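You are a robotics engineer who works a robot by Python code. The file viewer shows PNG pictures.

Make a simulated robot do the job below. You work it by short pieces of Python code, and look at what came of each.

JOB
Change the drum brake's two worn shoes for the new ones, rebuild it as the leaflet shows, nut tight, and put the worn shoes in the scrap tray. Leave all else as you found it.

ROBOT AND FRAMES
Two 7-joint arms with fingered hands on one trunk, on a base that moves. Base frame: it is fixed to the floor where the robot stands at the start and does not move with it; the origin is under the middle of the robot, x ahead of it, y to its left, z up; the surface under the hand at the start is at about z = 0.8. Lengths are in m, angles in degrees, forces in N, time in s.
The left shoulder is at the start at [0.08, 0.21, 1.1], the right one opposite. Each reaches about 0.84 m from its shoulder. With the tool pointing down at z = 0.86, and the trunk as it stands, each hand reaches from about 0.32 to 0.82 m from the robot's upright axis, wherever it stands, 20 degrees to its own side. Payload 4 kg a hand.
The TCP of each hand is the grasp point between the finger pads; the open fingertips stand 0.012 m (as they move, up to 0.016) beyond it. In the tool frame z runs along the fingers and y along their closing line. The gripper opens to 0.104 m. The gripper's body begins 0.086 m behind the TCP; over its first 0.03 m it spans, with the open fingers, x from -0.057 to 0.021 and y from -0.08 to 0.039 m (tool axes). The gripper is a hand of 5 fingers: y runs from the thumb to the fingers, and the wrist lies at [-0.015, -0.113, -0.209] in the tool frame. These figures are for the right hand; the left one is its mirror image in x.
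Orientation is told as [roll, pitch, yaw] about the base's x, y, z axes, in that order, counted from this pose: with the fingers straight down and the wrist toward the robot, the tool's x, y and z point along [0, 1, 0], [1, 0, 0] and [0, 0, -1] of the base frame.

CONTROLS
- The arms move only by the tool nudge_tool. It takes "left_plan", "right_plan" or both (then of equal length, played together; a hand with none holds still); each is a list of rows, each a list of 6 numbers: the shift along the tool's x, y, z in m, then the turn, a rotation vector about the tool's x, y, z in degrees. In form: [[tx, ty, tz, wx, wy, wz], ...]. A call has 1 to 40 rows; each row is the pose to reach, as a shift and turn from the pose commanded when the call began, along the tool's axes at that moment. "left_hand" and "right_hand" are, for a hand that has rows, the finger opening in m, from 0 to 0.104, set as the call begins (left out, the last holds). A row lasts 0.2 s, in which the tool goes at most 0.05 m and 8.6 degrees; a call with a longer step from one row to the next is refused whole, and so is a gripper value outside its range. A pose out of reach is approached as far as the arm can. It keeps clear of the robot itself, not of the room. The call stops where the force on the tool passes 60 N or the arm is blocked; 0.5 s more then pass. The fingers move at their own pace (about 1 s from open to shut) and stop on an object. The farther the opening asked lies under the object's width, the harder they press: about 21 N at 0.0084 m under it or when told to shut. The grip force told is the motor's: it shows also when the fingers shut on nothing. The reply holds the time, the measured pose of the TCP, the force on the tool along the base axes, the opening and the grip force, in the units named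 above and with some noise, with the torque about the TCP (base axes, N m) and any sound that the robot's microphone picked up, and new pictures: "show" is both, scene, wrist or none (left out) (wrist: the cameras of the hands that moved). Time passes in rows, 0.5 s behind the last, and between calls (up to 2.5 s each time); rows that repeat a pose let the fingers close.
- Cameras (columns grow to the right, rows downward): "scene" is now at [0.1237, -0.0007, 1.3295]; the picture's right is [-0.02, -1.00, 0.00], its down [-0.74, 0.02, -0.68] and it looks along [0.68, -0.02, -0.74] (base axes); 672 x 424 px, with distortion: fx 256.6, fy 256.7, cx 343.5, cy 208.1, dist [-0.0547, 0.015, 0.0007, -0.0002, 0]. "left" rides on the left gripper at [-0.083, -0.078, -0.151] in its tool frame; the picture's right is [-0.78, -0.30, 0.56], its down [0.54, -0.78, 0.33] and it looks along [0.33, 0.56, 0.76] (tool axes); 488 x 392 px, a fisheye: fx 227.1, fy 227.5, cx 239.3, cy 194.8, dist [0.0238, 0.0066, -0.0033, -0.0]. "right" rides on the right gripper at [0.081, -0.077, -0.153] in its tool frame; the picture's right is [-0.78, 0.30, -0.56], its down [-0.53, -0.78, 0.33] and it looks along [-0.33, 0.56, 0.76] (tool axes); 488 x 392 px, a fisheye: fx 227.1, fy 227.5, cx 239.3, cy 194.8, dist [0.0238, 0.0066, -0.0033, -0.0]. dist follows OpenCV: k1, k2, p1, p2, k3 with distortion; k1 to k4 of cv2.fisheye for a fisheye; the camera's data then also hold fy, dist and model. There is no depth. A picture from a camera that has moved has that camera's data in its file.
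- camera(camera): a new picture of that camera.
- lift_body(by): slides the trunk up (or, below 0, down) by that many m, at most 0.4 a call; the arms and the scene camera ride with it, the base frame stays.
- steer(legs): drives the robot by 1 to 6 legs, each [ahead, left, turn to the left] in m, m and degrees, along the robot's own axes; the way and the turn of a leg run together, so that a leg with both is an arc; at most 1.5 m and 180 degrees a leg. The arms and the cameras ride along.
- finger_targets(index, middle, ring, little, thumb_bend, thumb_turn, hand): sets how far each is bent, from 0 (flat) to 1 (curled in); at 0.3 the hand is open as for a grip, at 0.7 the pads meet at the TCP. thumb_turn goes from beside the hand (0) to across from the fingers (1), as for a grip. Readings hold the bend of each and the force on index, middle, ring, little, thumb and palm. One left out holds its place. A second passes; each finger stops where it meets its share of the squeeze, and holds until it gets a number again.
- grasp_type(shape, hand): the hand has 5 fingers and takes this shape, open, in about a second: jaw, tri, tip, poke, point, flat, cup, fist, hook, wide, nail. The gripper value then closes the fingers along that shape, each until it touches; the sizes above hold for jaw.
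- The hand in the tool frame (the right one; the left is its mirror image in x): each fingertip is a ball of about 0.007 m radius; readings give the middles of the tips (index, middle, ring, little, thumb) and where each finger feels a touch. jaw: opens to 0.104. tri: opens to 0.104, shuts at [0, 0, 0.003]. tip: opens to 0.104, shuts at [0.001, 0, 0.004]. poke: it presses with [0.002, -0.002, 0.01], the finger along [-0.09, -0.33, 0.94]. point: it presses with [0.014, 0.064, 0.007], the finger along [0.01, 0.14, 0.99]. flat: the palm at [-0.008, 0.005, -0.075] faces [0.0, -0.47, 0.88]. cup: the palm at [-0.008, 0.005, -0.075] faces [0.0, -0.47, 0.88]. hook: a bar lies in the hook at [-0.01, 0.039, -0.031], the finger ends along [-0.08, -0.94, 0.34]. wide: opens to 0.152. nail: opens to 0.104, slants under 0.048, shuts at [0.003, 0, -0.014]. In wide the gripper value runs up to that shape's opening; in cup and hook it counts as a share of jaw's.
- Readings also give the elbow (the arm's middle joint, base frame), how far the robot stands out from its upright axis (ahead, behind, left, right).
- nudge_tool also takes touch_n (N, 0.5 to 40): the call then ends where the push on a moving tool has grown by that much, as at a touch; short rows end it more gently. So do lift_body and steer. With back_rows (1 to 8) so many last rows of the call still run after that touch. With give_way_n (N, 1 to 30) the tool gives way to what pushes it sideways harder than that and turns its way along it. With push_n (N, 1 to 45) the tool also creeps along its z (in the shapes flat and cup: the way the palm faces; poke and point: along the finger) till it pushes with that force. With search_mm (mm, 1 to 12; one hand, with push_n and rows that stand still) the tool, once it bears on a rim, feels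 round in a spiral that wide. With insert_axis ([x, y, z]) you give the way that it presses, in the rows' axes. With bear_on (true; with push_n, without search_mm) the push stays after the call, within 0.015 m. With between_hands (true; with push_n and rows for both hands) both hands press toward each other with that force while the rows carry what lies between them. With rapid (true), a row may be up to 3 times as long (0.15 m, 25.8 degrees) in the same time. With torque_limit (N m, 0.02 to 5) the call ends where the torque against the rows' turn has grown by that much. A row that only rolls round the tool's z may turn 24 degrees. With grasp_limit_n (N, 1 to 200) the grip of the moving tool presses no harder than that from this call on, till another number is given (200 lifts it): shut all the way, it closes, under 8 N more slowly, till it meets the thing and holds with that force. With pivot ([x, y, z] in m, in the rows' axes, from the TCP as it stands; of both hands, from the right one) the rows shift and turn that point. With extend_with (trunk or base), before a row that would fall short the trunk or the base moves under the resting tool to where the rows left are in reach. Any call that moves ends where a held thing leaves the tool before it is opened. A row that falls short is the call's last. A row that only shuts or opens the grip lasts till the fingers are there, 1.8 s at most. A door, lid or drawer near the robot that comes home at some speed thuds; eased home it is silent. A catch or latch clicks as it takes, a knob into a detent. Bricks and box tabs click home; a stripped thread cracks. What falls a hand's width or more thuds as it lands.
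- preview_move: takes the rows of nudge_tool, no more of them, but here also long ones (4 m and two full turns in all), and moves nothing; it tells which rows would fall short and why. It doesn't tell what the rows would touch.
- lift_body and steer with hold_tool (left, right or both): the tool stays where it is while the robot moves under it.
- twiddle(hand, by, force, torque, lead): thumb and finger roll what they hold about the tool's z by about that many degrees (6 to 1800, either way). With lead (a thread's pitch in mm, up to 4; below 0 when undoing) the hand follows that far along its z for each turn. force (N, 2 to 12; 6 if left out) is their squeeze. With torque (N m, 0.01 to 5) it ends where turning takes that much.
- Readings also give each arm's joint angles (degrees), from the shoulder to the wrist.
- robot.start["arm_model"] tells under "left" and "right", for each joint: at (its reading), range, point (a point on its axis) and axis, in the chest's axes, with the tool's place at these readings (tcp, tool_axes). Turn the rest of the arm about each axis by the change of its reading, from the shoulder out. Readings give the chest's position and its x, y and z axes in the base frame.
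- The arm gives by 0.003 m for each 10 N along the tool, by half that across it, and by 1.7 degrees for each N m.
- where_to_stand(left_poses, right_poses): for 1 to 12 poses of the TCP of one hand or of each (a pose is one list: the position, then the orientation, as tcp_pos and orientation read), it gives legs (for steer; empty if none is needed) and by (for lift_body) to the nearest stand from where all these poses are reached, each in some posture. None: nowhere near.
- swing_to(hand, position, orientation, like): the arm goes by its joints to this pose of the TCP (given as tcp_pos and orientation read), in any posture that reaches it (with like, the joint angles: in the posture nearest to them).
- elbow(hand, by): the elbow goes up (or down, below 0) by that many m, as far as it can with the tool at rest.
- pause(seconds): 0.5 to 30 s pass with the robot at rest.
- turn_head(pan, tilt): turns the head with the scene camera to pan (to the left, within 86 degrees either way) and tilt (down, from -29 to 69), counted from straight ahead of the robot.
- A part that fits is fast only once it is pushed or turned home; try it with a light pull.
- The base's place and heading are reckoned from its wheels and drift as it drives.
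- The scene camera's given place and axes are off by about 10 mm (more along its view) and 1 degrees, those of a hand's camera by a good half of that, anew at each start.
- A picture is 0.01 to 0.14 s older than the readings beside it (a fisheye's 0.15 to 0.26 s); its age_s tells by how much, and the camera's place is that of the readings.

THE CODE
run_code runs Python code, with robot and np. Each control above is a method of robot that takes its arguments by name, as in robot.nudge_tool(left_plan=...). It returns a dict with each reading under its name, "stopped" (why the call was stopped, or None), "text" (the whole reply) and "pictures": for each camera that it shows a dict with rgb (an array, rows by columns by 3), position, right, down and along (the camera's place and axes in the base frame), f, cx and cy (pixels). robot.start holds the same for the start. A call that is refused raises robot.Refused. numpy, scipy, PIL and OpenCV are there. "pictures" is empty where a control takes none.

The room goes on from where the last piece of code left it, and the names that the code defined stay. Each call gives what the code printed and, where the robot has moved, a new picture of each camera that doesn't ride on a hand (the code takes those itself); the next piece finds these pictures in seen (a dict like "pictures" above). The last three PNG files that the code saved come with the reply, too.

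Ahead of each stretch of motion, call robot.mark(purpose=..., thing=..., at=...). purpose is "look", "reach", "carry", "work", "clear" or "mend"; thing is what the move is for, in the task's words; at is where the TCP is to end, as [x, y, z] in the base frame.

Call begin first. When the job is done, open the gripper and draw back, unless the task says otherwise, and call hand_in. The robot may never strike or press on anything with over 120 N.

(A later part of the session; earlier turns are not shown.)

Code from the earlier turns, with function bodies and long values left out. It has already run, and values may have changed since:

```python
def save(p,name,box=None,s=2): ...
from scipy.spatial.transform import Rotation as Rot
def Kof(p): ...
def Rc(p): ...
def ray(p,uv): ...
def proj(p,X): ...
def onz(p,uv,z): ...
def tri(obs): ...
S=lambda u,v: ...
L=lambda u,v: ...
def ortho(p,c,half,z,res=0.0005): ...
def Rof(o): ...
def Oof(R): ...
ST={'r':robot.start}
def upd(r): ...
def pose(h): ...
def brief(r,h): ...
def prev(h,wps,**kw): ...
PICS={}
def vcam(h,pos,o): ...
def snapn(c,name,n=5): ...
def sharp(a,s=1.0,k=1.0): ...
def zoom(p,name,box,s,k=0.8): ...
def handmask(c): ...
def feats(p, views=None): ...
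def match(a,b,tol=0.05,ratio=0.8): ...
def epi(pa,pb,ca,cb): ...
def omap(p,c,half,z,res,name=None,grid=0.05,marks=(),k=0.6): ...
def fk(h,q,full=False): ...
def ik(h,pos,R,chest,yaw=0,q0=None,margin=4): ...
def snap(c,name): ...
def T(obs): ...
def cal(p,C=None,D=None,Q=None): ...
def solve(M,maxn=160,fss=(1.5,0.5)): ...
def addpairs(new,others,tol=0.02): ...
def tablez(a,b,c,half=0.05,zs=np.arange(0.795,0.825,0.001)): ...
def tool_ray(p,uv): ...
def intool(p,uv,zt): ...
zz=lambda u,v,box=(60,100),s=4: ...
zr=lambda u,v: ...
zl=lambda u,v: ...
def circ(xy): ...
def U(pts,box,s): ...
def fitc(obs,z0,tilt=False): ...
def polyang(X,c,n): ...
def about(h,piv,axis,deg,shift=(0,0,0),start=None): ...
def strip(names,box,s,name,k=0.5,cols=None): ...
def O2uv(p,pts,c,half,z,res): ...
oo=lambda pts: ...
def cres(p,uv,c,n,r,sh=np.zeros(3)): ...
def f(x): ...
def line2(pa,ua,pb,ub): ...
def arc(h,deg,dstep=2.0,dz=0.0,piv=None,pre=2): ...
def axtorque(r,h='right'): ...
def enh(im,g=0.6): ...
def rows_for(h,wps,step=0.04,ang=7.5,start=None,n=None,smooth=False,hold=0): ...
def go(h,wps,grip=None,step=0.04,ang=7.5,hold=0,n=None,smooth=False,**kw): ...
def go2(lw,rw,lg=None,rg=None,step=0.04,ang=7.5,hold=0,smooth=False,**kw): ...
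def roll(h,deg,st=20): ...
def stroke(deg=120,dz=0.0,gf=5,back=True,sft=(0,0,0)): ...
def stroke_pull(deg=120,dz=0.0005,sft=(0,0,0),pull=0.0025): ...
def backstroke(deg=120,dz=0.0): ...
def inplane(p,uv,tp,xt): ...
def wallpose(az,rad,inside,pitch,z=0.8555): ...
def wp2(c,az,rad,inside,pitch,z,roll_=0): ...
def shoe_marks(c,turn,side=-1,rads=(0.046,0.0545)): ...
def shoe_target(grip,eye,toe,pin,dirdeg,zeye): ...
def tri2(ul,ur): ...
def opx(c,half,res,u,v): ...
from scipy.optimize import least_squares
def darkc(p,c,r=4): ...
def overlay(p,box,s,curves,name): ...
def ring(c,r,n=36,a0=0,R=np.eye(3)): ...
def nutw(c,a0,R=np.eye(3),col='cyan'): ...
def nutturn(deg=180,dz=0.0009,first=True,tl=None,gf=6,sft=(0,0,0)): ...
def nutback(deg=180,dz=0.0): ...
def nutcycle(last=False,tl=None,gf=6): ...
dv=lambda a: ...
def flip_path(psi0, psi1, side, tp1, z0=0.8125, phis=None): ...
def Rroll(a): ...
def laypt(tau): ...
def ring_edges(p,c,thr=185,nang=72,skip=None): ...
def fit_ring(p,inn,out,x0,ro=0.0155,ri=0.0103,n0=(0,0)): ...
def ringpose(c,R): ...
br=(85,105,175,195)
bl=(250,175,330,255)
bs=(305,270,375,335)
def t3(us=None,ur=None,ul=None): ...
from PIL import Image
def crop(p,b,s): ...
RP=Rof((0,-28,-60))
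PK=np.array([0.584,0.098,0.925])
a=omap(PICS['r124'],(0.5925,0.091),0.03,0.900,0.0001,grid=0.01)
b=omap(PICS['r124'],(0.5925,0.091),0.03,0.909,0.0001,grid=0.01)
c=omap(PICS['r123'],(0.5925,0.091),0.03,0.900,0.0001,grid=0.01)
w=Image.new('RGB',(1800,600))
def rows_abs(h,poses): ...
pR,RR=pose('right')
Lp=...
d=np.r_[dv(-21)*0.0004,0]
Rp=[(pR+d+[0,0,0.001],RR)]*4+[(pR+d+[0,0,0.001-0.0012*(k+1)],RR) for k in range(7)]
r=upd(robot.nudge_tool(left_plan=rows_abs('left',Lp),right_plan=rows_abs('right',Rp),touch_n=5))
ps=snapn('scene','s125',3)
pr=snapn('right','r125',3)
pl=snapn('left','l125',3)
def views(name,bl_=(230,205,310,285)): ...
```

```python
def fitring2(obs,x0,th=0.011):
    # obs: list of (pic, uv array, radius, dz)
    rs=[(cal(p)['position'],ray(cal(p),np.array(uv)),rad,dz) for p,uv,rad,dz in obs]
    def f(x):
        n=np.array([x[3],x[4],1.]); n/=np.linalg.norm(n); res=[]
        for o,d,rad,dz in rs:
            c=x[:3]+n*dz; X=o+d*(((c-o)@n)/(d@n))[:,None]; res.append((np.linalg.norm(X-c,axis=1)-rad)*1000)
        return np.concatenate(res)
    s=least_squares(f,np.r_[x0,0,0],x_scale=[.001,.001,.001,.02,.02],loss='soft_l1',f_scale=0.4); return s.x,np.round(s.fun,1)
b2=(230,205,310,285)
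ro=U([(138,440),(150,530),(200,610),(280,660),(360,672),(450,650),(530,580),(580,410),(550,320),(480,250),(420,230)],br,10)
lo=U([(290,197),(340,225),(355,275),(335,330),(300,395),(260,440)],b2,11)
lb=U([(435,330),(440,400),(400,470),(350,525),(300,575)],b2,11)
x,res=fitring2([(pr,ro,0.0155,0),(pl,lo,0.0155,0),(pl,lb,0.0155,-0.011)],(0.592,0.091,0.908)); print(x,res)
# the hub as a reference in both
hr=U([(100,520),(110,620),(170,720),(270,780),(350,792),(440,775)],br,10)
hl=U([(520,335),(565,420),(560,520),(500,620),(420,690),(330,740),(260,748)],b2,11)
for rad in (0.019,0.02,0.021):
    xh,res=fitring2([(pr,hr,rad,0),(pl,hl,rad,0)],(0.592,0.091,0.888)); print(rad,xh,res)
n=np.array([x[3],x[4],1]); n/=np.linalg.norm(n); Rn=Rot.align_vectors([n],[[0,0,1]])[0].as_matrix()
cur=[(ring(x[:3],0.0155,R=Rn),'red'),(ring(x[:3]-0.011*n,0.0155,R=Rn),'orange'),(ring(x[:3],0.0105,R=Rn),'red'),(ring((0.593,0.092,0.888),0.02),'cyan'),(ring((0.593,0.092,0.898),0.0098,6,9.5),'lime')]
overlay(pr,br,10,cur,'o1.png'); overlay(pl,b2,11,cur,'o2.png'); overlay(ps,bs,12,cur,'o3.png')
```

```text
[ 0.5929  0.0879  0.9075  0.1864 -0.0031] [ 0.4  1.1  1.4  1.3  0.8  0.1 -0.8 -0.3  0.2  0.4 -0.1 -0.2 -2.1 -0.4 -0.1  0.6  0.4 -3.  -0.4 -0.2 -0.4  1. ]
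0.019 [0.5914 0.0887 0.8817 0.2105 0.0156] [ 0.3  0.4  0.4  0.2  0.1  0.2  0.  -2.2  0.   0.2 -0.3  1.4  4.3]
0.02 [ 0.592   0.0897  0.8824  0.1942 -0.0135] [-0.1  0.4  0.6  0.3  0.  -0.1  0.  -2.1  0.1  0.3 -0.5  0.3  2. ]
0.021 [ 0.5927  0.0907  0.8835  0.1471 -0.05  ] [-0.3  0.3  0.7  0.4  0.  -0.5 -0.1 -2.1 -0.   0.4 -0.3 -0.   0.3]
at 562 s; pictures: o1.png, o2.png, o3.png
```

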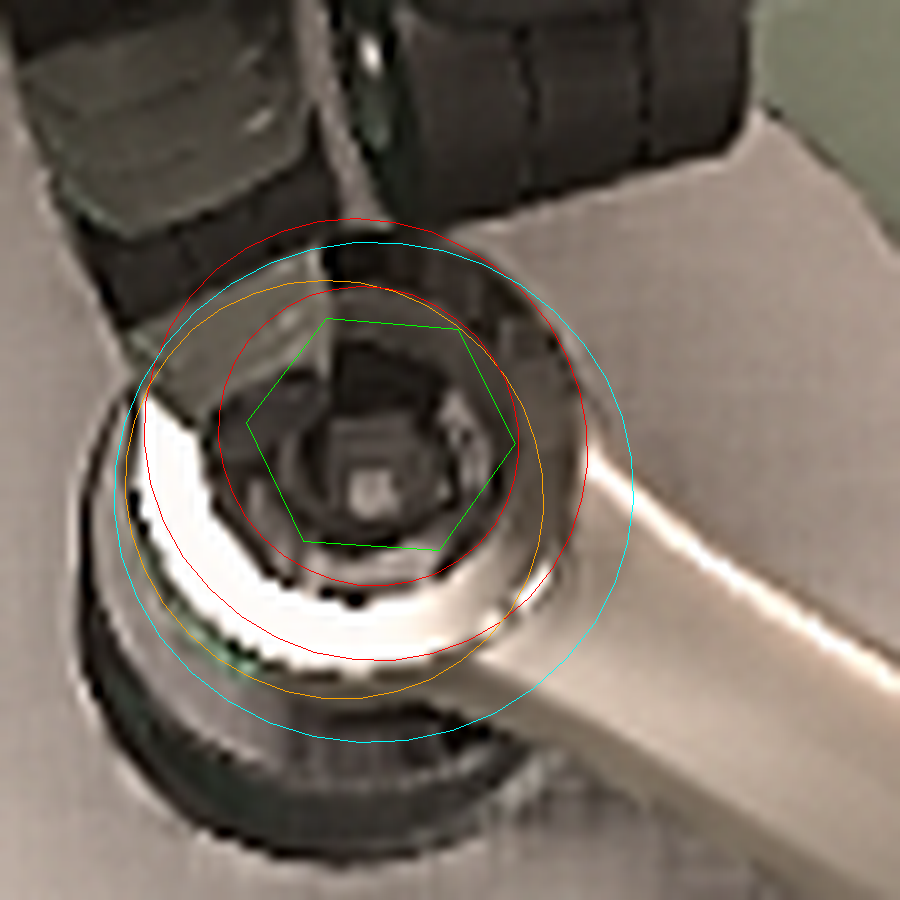

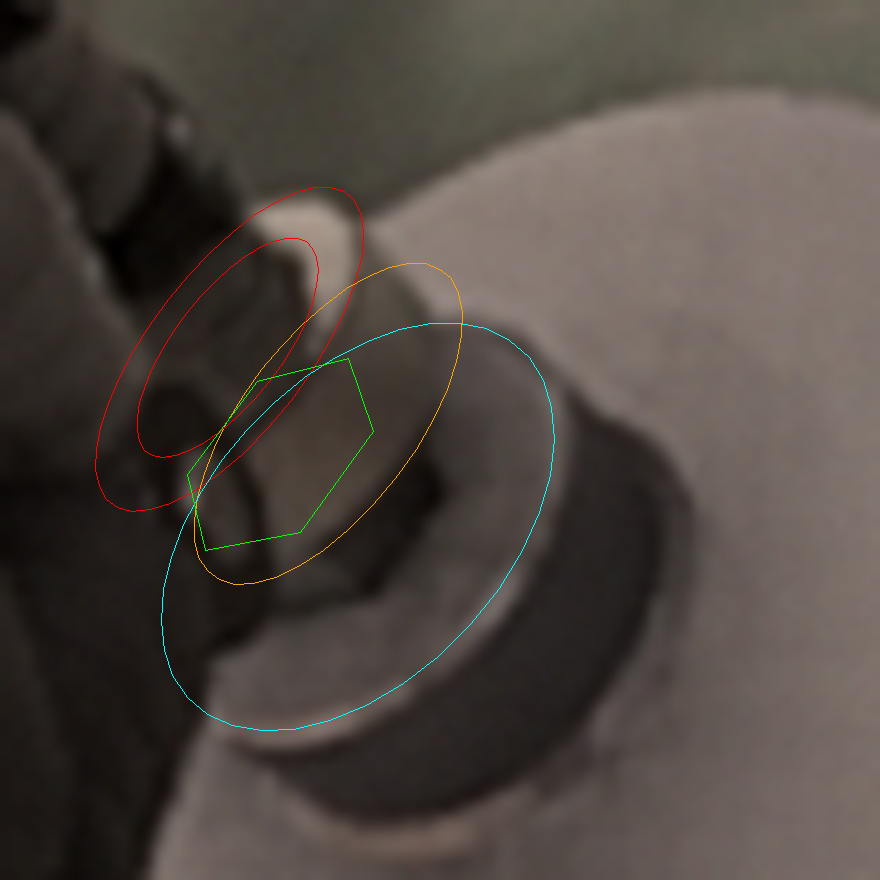

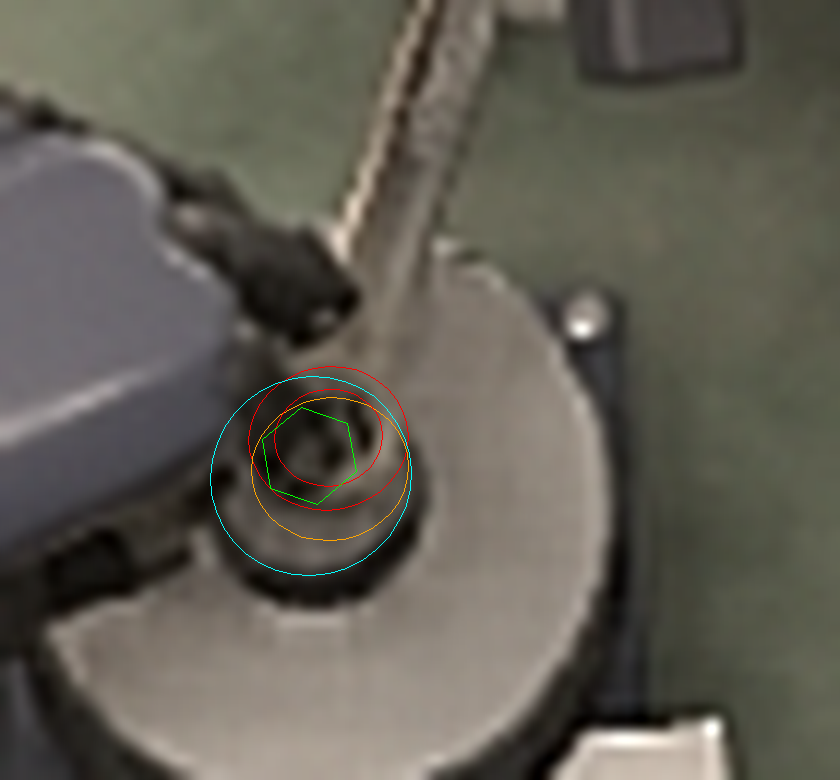

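```python
r=ST['r']; print(r.get('right_touch'),r['right_fingertips'],r['right_bend'])
from scipy.ndimage import map_coordinates, gaussian_filter
def edgefit(p,c,rad,angs,w=5,sign=0):
    q=cal(p); g=gaussian_filter(p['rgb'].astype(float).sum(2),0.6); pts=[]
    for a in np.radians(angs):
        u0=np.array(proj(q,np.array(c)+rad*np.array([np.cos(a),np.sin(a),0]))); u1=np.array(proj(q,np.array(c)+(rad+0.001)*np.array([np.cos(a),np.sin(a),0])))
        d=(u1-u0)/np.linalg.norm(u1-u0); t=np.arange(-w,w,0.1); v=map_coordinates(g,[u0[1]+t*d[1],u0[0]+t*d[0]],order=3); gr=np.gradient(v)
        k=np.argmax(np.abs(gr) if sign==0 else sign*gr); pts.append(u0+t[k]*d)
    return np.array(pts)
for nm in ['r123','r124','r125']:
    p=PICS[nm]; uv=edgefit(p,(0.592,0.090,0.876),0.06,np.r_[-170:-40:8,0:60:8,170:190:8],sign=-1)
    q=cal(p); o=q['position']; d=ray(q,uv)
    f=lambda x:(np.linalg.norm((o+d*((x[2]-o[2])/d[:,2])[:,None])[:,:2]-x[:2],axis=1)-0.06)*1000
    s=least_squares(f,[0.592,0.09,0.876],x_scale=[.001]*3,loss='soft_l1',f_scale=0.3); print(nm,s.x,np.round(np.std(s.fun),2))
w=Image.new('RGB',(1800,1200))
for i,nm in enumerate(['r124','r125']):
    w.paste(crop(PICS[nm],(90,110,290,260),4).resize((900,675)),(900*i,0))
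    w.paste(crop(PICS[nm.replace('r','s')],(305,230,385,330),5),(900*i,680))
w.save('cmp.png')
```

```text
[[0.002, 0.0102, -0.0132], None, None, None, [0.0002, -0.0093, -0.008]] [[0.0036, 0.0147, -0.0146], [-0.0076, -0.0017, -0.0583], [-0.0255, -0.0032, -0.0645], [-0.0367, -0.0057, -0.0698], [0.0027, -0.0139, -0.016]] [0.73, 1.0, 1.0, 1.0, 0.5, 1.0]
r123 [0.5922 0.0904 0.8685] 1.19
r124 [0.5912 0.0911 0.8675] 0.75
r125 [0.592  0.09   0.8672] 0.75
at 562 s; pictures: cmp.png
```

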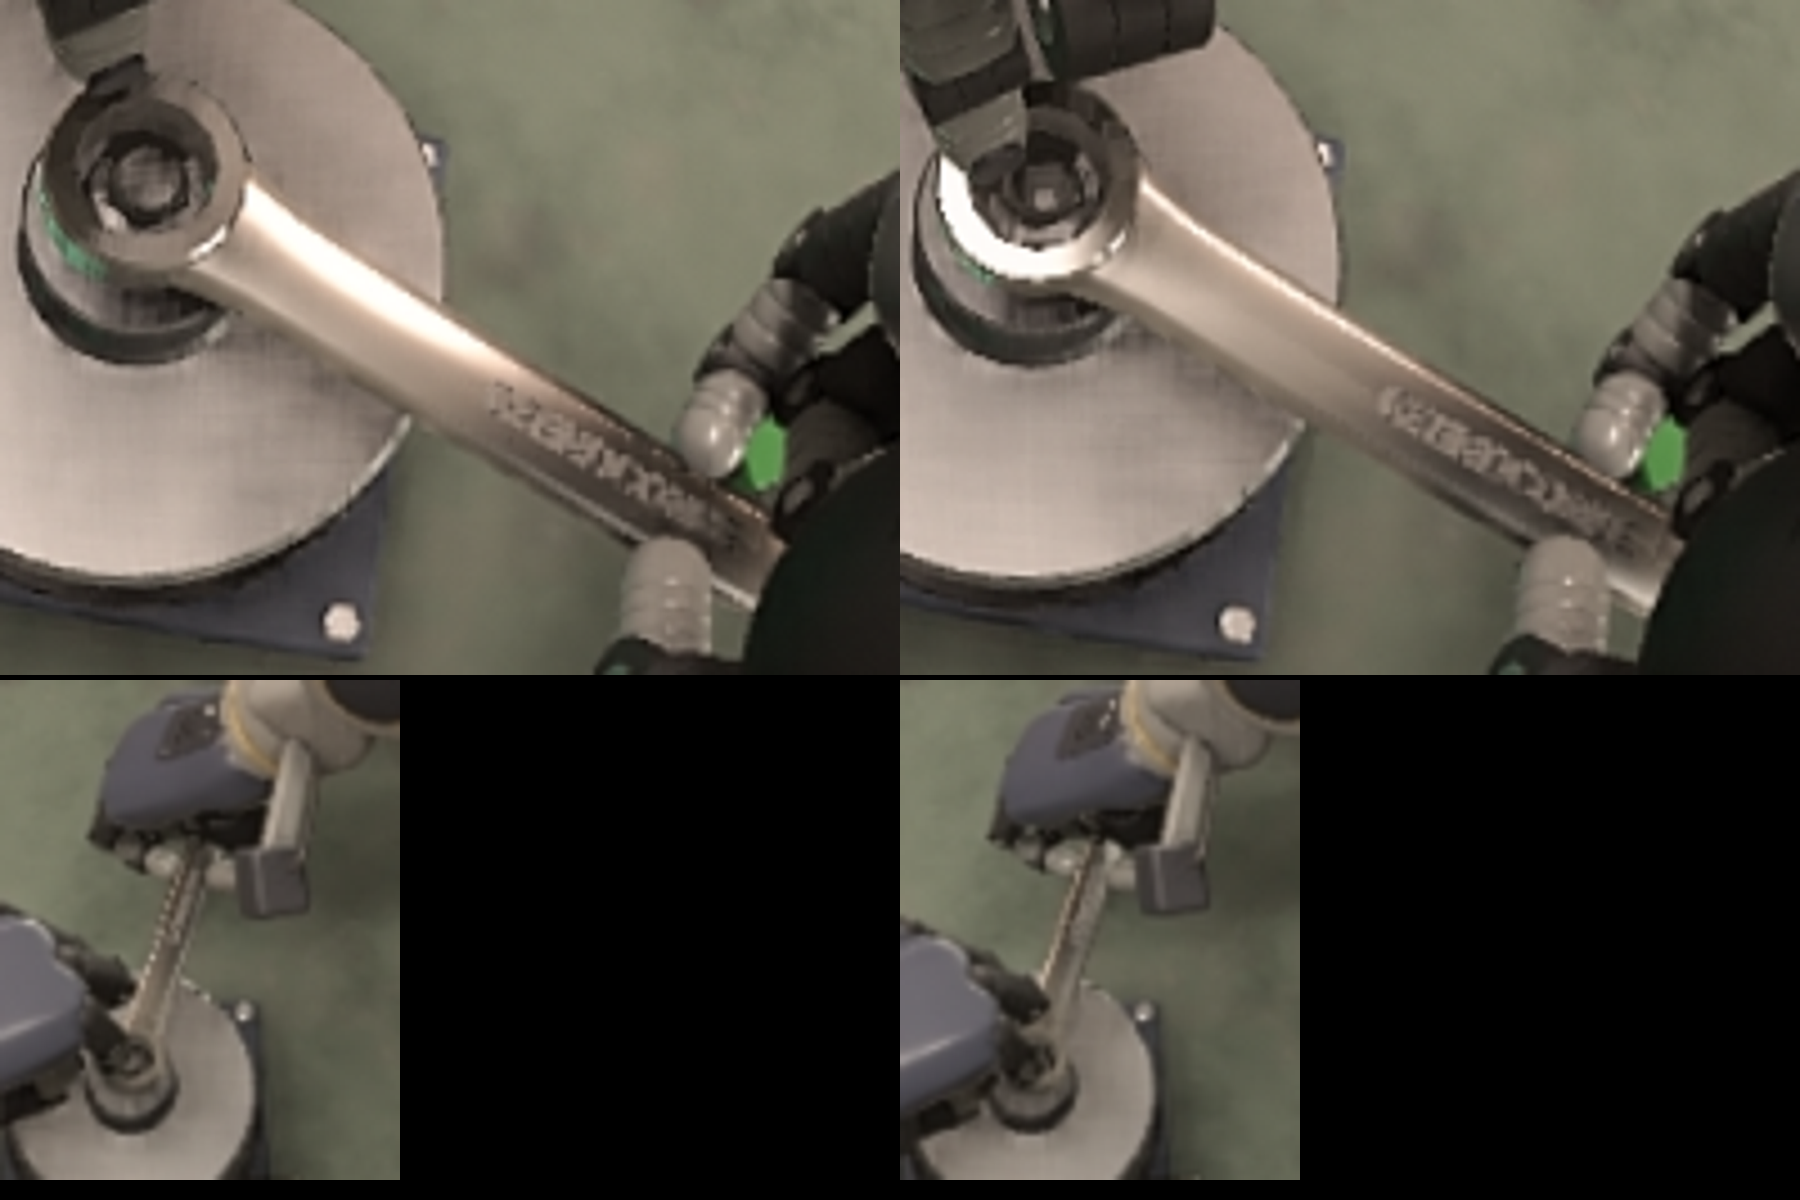

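```python
robot.mark(purpose='work',thing='spanner ring onto the nut',at=[0.5845,0.1,0.918])
pL,RL=pose('left'); pR,RR=pose('right')
pin=pR+RR@np.array([0.001,0.0005,-0.0106]); ax=np.r_[-dv(-21),0]
n=6
Rp=[about('right',pin,ax,8*(k+1)/n,start=(pR,RR)) for k in range(n)]
print(Rp[-1][0],Oof(Rp[-1][1]))
Lp=[(pL+np.array([0.0012,0.0036,0.0])*(k+1)/n,RL) for k in range(n)]
print(robot.preview_move(right_plan=rows_abs('right',Rp))['text'][:300])
r=upd(robot.nudge_tool(left_plan=rows_abs('left',Lp),right_plan=rows_abs('right',Rp))); brief(r,'left'); brief(r,'right'); print(r.get('left_touch'),r.get('right_touch'))
ps=snapn('scene','s126',3); pr=snapn('right','r126',3); pl=snapn('left','l126',3)
def ctr(p,X,h):
    u=np.array(proj(cal(p),np.array(X))); u=np.round(u).astype(int); return (u[0]-h,u[1]-h,u[0]+h,u[1]+h)
def views(name):
    global br,bl
    br=ctr(pr,(0.592,0.091,0.9),45); bl=ctr(pl,(0.593,0.092,0.895),40)
    w=Image.new('RGB',(1800,900)); w.paste(crop(pr,br,10),(0,0)); w.paste(crop(pl,bl,11),(910,0)); w.save(name+'_z.png')
    a=Image.fromarray(pr['rgb']).resize((976,784),Image.BICUBIC); b=Image.fromarray(pl['rgb']).resize((976,784),Image.BICUBIC)
    w=Image.new('RGB',(1952,784)); w.paste(b,(0,0)); w.paste(a,(976,0)); w.save(name+'_w.png')
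views('v126')
```

```text
[0.6953 0.0505 0.8894] [-0.0853 18.6    69.1037]
every row is in reach
right fingertips at the last pose, as now bent (base frame): [[0.699, 0.069, 0.898], [0.708, 0.063, 0.945], [0.724, 0.058, 0.952], [0.735, 0.053, 0.958], [0.689, 0.044, 0.908]]
left t 563.4 stop: None | p [0.5855, 0.1006, 0.9216] o [0.0, -28.1, -60.0] F [-2.1, 1.3, 2.8] M [-0.01, 0.01, -0.04] gap 0.0 gf 0.0 ff [4.0, 0.1, 0.0, 0.0, 0.0, 0.0]
    left joints allow a turn about the tool's z of: [160.0, -10.0] / right joints allow a turn about the tool's z of: [10.0, -120.0]
right t 563.4 stop: None | p [0.6951, 0.0513, 0.8911] o [-0.1, 18.3, 69.0] F [0.7, -0.2, -0.6] M [0.03, 0.02, -0.01] gap 0.0153 gf 10.0 ff [8.6, 0.0, 0.0, 0.0, 7.9, 0.1]
    left joints allow a turn about the tool's z of: [160.0, -10.0] / right joints allow a turn about the tool's z of: [10.0, -120.0]
[[-0.0043, -0.0013, 0.0095], None, None, None, None] [[0.0026, 0.0105, -0.0131], None, None, None, [-0.0011, -0.0089, -0.008]]
at 563 s; pictures: scene, v126_z.png, v126_w.png
```

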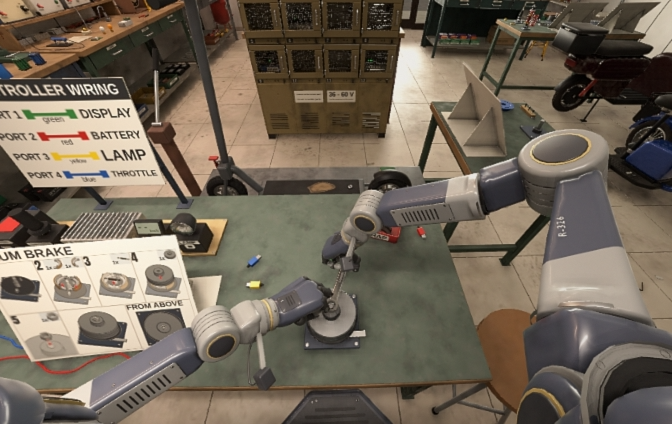

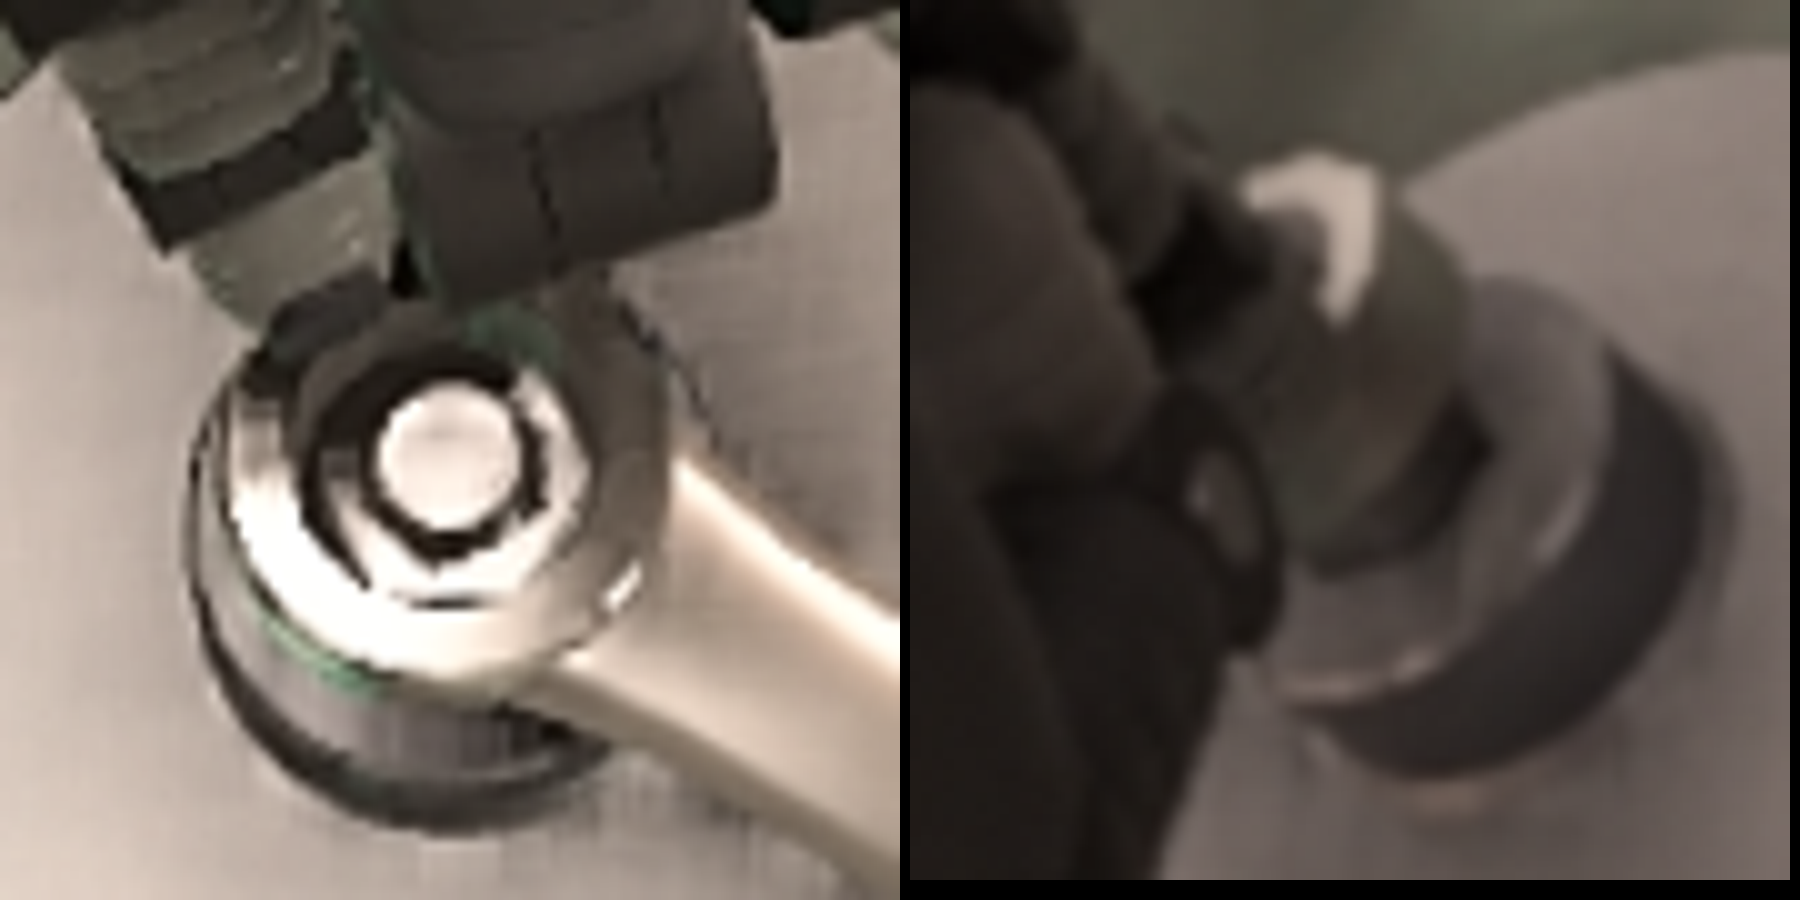

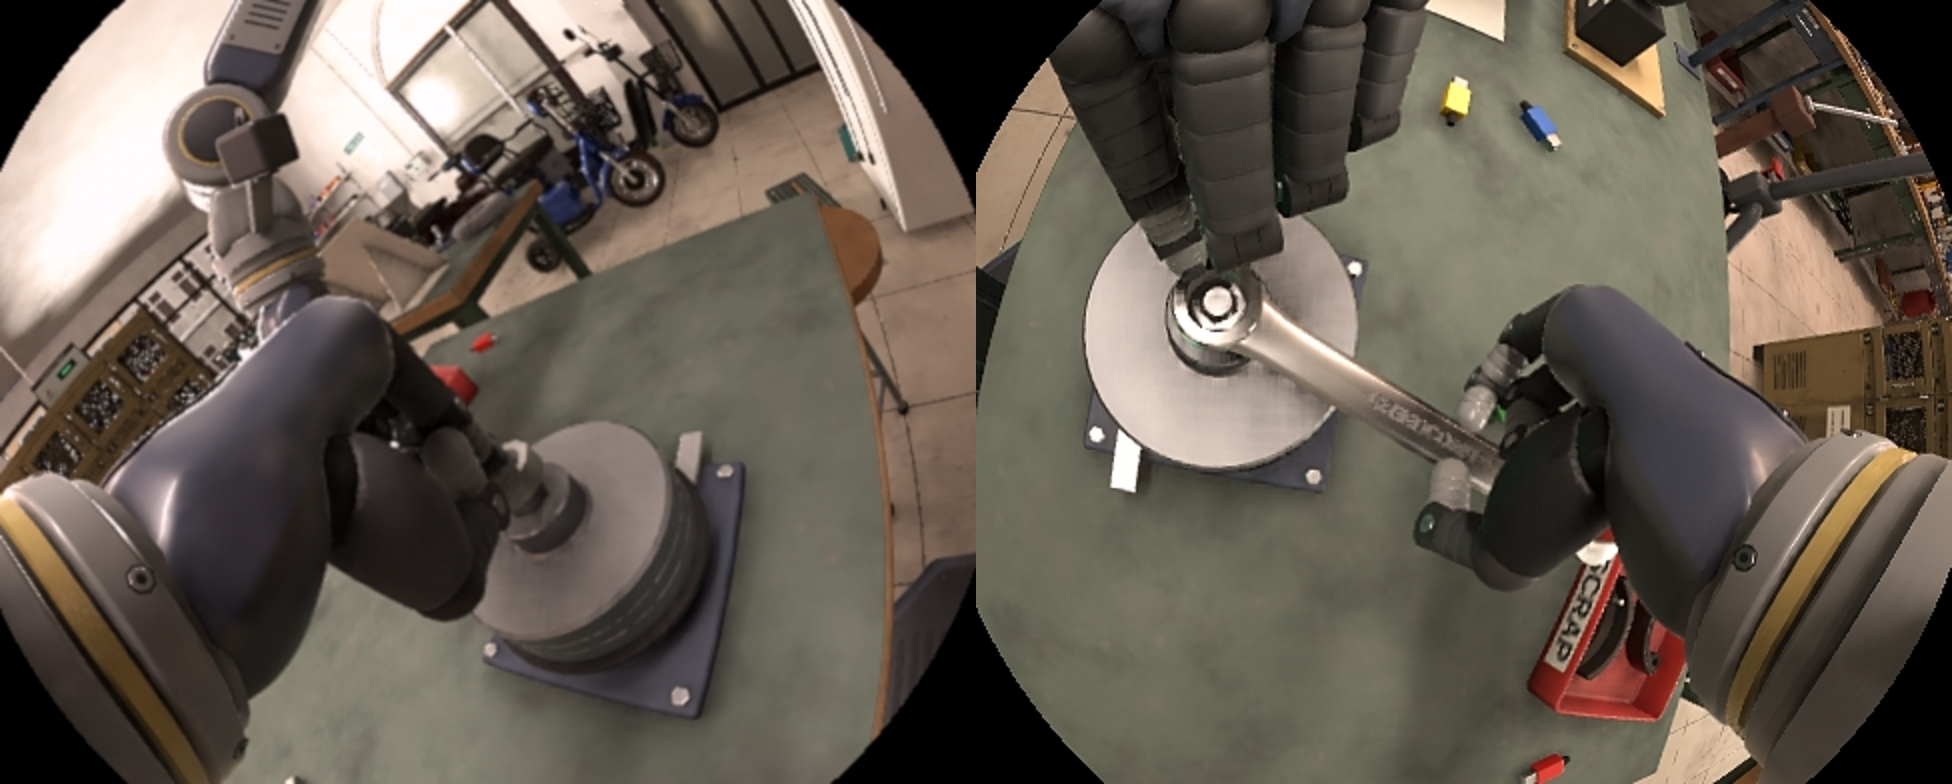

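```python
pr=snapn('right','r126',8)
print(cal(pr)['position'])
uv=edgefit(pr,(0.592,0.090,0.868),0.06,np.r_[-170:-40:8,0:40:8,170:190:8],sign=-1)
def fitcirc(p,uv,rad=None,z=None,x0=(0.592,0.09)):
    q=cal(p); o=q['position']; d=ray(q,uv)
    def f(x):
        zz=x[2] if z is None else z; rr=x[2] if rad is None else rad
        return (np.linalg.norm((o+d*((zz-o[2])/d[:,2])[:,None])[:,:2]-x[:2],axis=1)-rr)*1000
    s=least_squares(f,[*x0,0.88 if z is None else 0.015],x_scale=[.001]*3,loss='soft_l1',f_scale=0.2); return np.round(s.x,4),np.round(np.median(np.abs(s.fun)),2)
print('drum',fitcirc(pr,uv,rad=0.06))
a=omap(pr,(0.592,0.090),0.022,0.899,0.00005,grid=0.005,k=0.8); b=omap(pr,(0.592,0.090),0.022,0.909,0.00005,grid=0.005,k=0.8)
w=Image.new('RGB',(1760,880)); w.paste(a,(0,0)); w.paste(b,(880,0)); w.save('o126.png')
```

```text
[0.6101 0.0504 1.0631]
drum (array([0.5917, 0.0906, 0.8683]), np.float64(0.14))
at 563 s; pictures: o126.png
```

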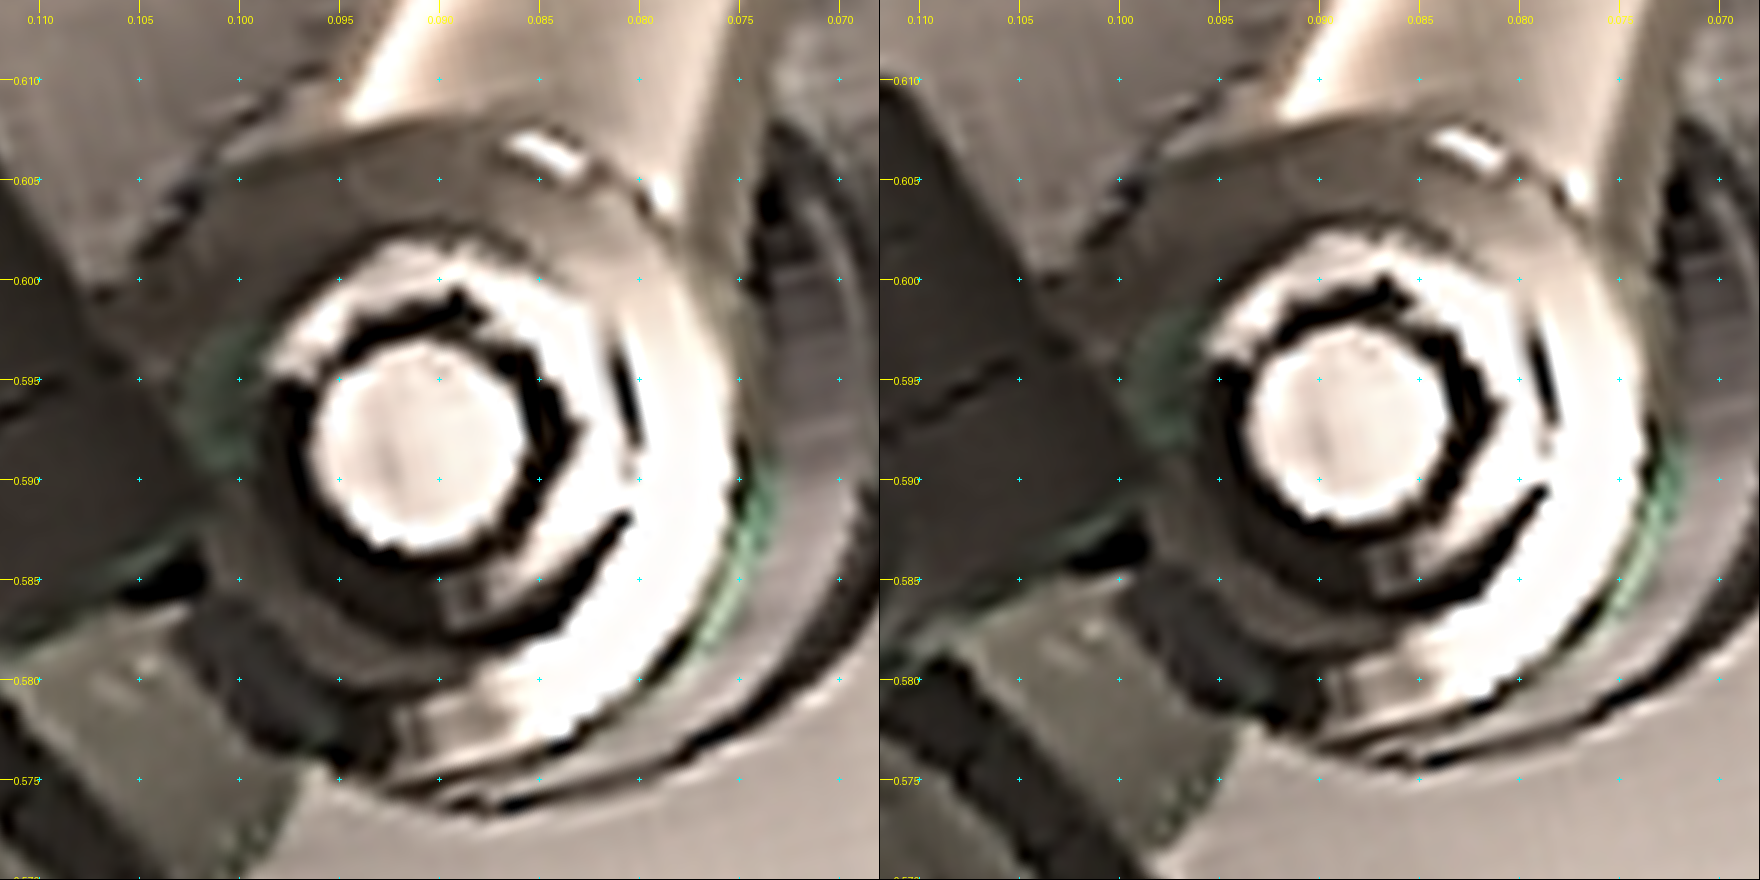

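```python
pL,RL=pose('left'); pR,RR=pose('right')
pin=pR+RR@np.array([0.001,0.0005,-0.0106]); n=6
sh=np.r_[dv(71),0]
Rp=[about('right',pin,(0,0,1),-0.7*(k+1)/n,shift=(sh*0.0005+[0,0,-0.0008])*(k+1)/n,start=(pR,RR)) for k in range(n)]
Lp=[(pL+(sh*0.0016+[0,0,-0.0012])*(k+1)/n,RL) for k in range(n)]
r=upd(robot.nudge_tool(left_plan=rows_abs('left',Lp),right_plan=rows_abs('right',Rp))); brief(r,'left'); brief(r,'right'); print(r.get('left_touch'),r.get('right_touch'))
ps=snapn('scene','s127',2); pr=snapn('right','r127',6); pl=snapn('left','l127',3)
views('v127')
def om2(name,z1=0.899,z2=0.909):
    a=omap(pr,(0.592,0.090),0.022,z1,0.00005,grid=0.005,k=0.8); b=omap(pr,(0.592,0.090),0.022,z2,0.00005,grid=0.005,k=0.8)
    w=Image.new('RGB',(1760,880)); w.paste(a,(0,0)); w.paste(b,(880,0)); w.save(name)
om2('o127.png')
```

```text
left t 564.8 stop: None | p [0.5838, 0.1029, 0.9203] o [0.1, -28.1, -60.0] F [-1.9, 2.1, 4.9] M [-0.03, 0.05, -0.03] gap 0.0 gf 0.0 ff [4.9, 0.0, 0.1, 0.0, 0.0, 0.0]
    left joints allow a turn about the tool's z of: [160.0, -10.0] / right joints allow a turn about the tool's z of: [10.0, -120.0]
right t 564.8 stop: None | p [0.6964, 0.0501, 0.89] o [-0.1, 18.3, 68.6] F [0.2, 0.0, -1.4] M [0.01, 0.03, -0.01] gap 0.0152 gf 9.7 ff [8.9, 0.0, 0.1, 0.0, 8.0, 0.0]
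    left joints allow a turn about the tool's z of: [160.0, -10.0] / right joints allow a turn about the tool's z of: [10.0, -120.0]
[[-0.002, 0.0024, 0.0095], None, None, None, None] [[0.0017, 0.0102, -0.0135], None, None, None, [-0.0014, -0.0095, -0.0073]]
at 565 s; pictures: scene, v127_z.png, v127_w.png, o127.png
```

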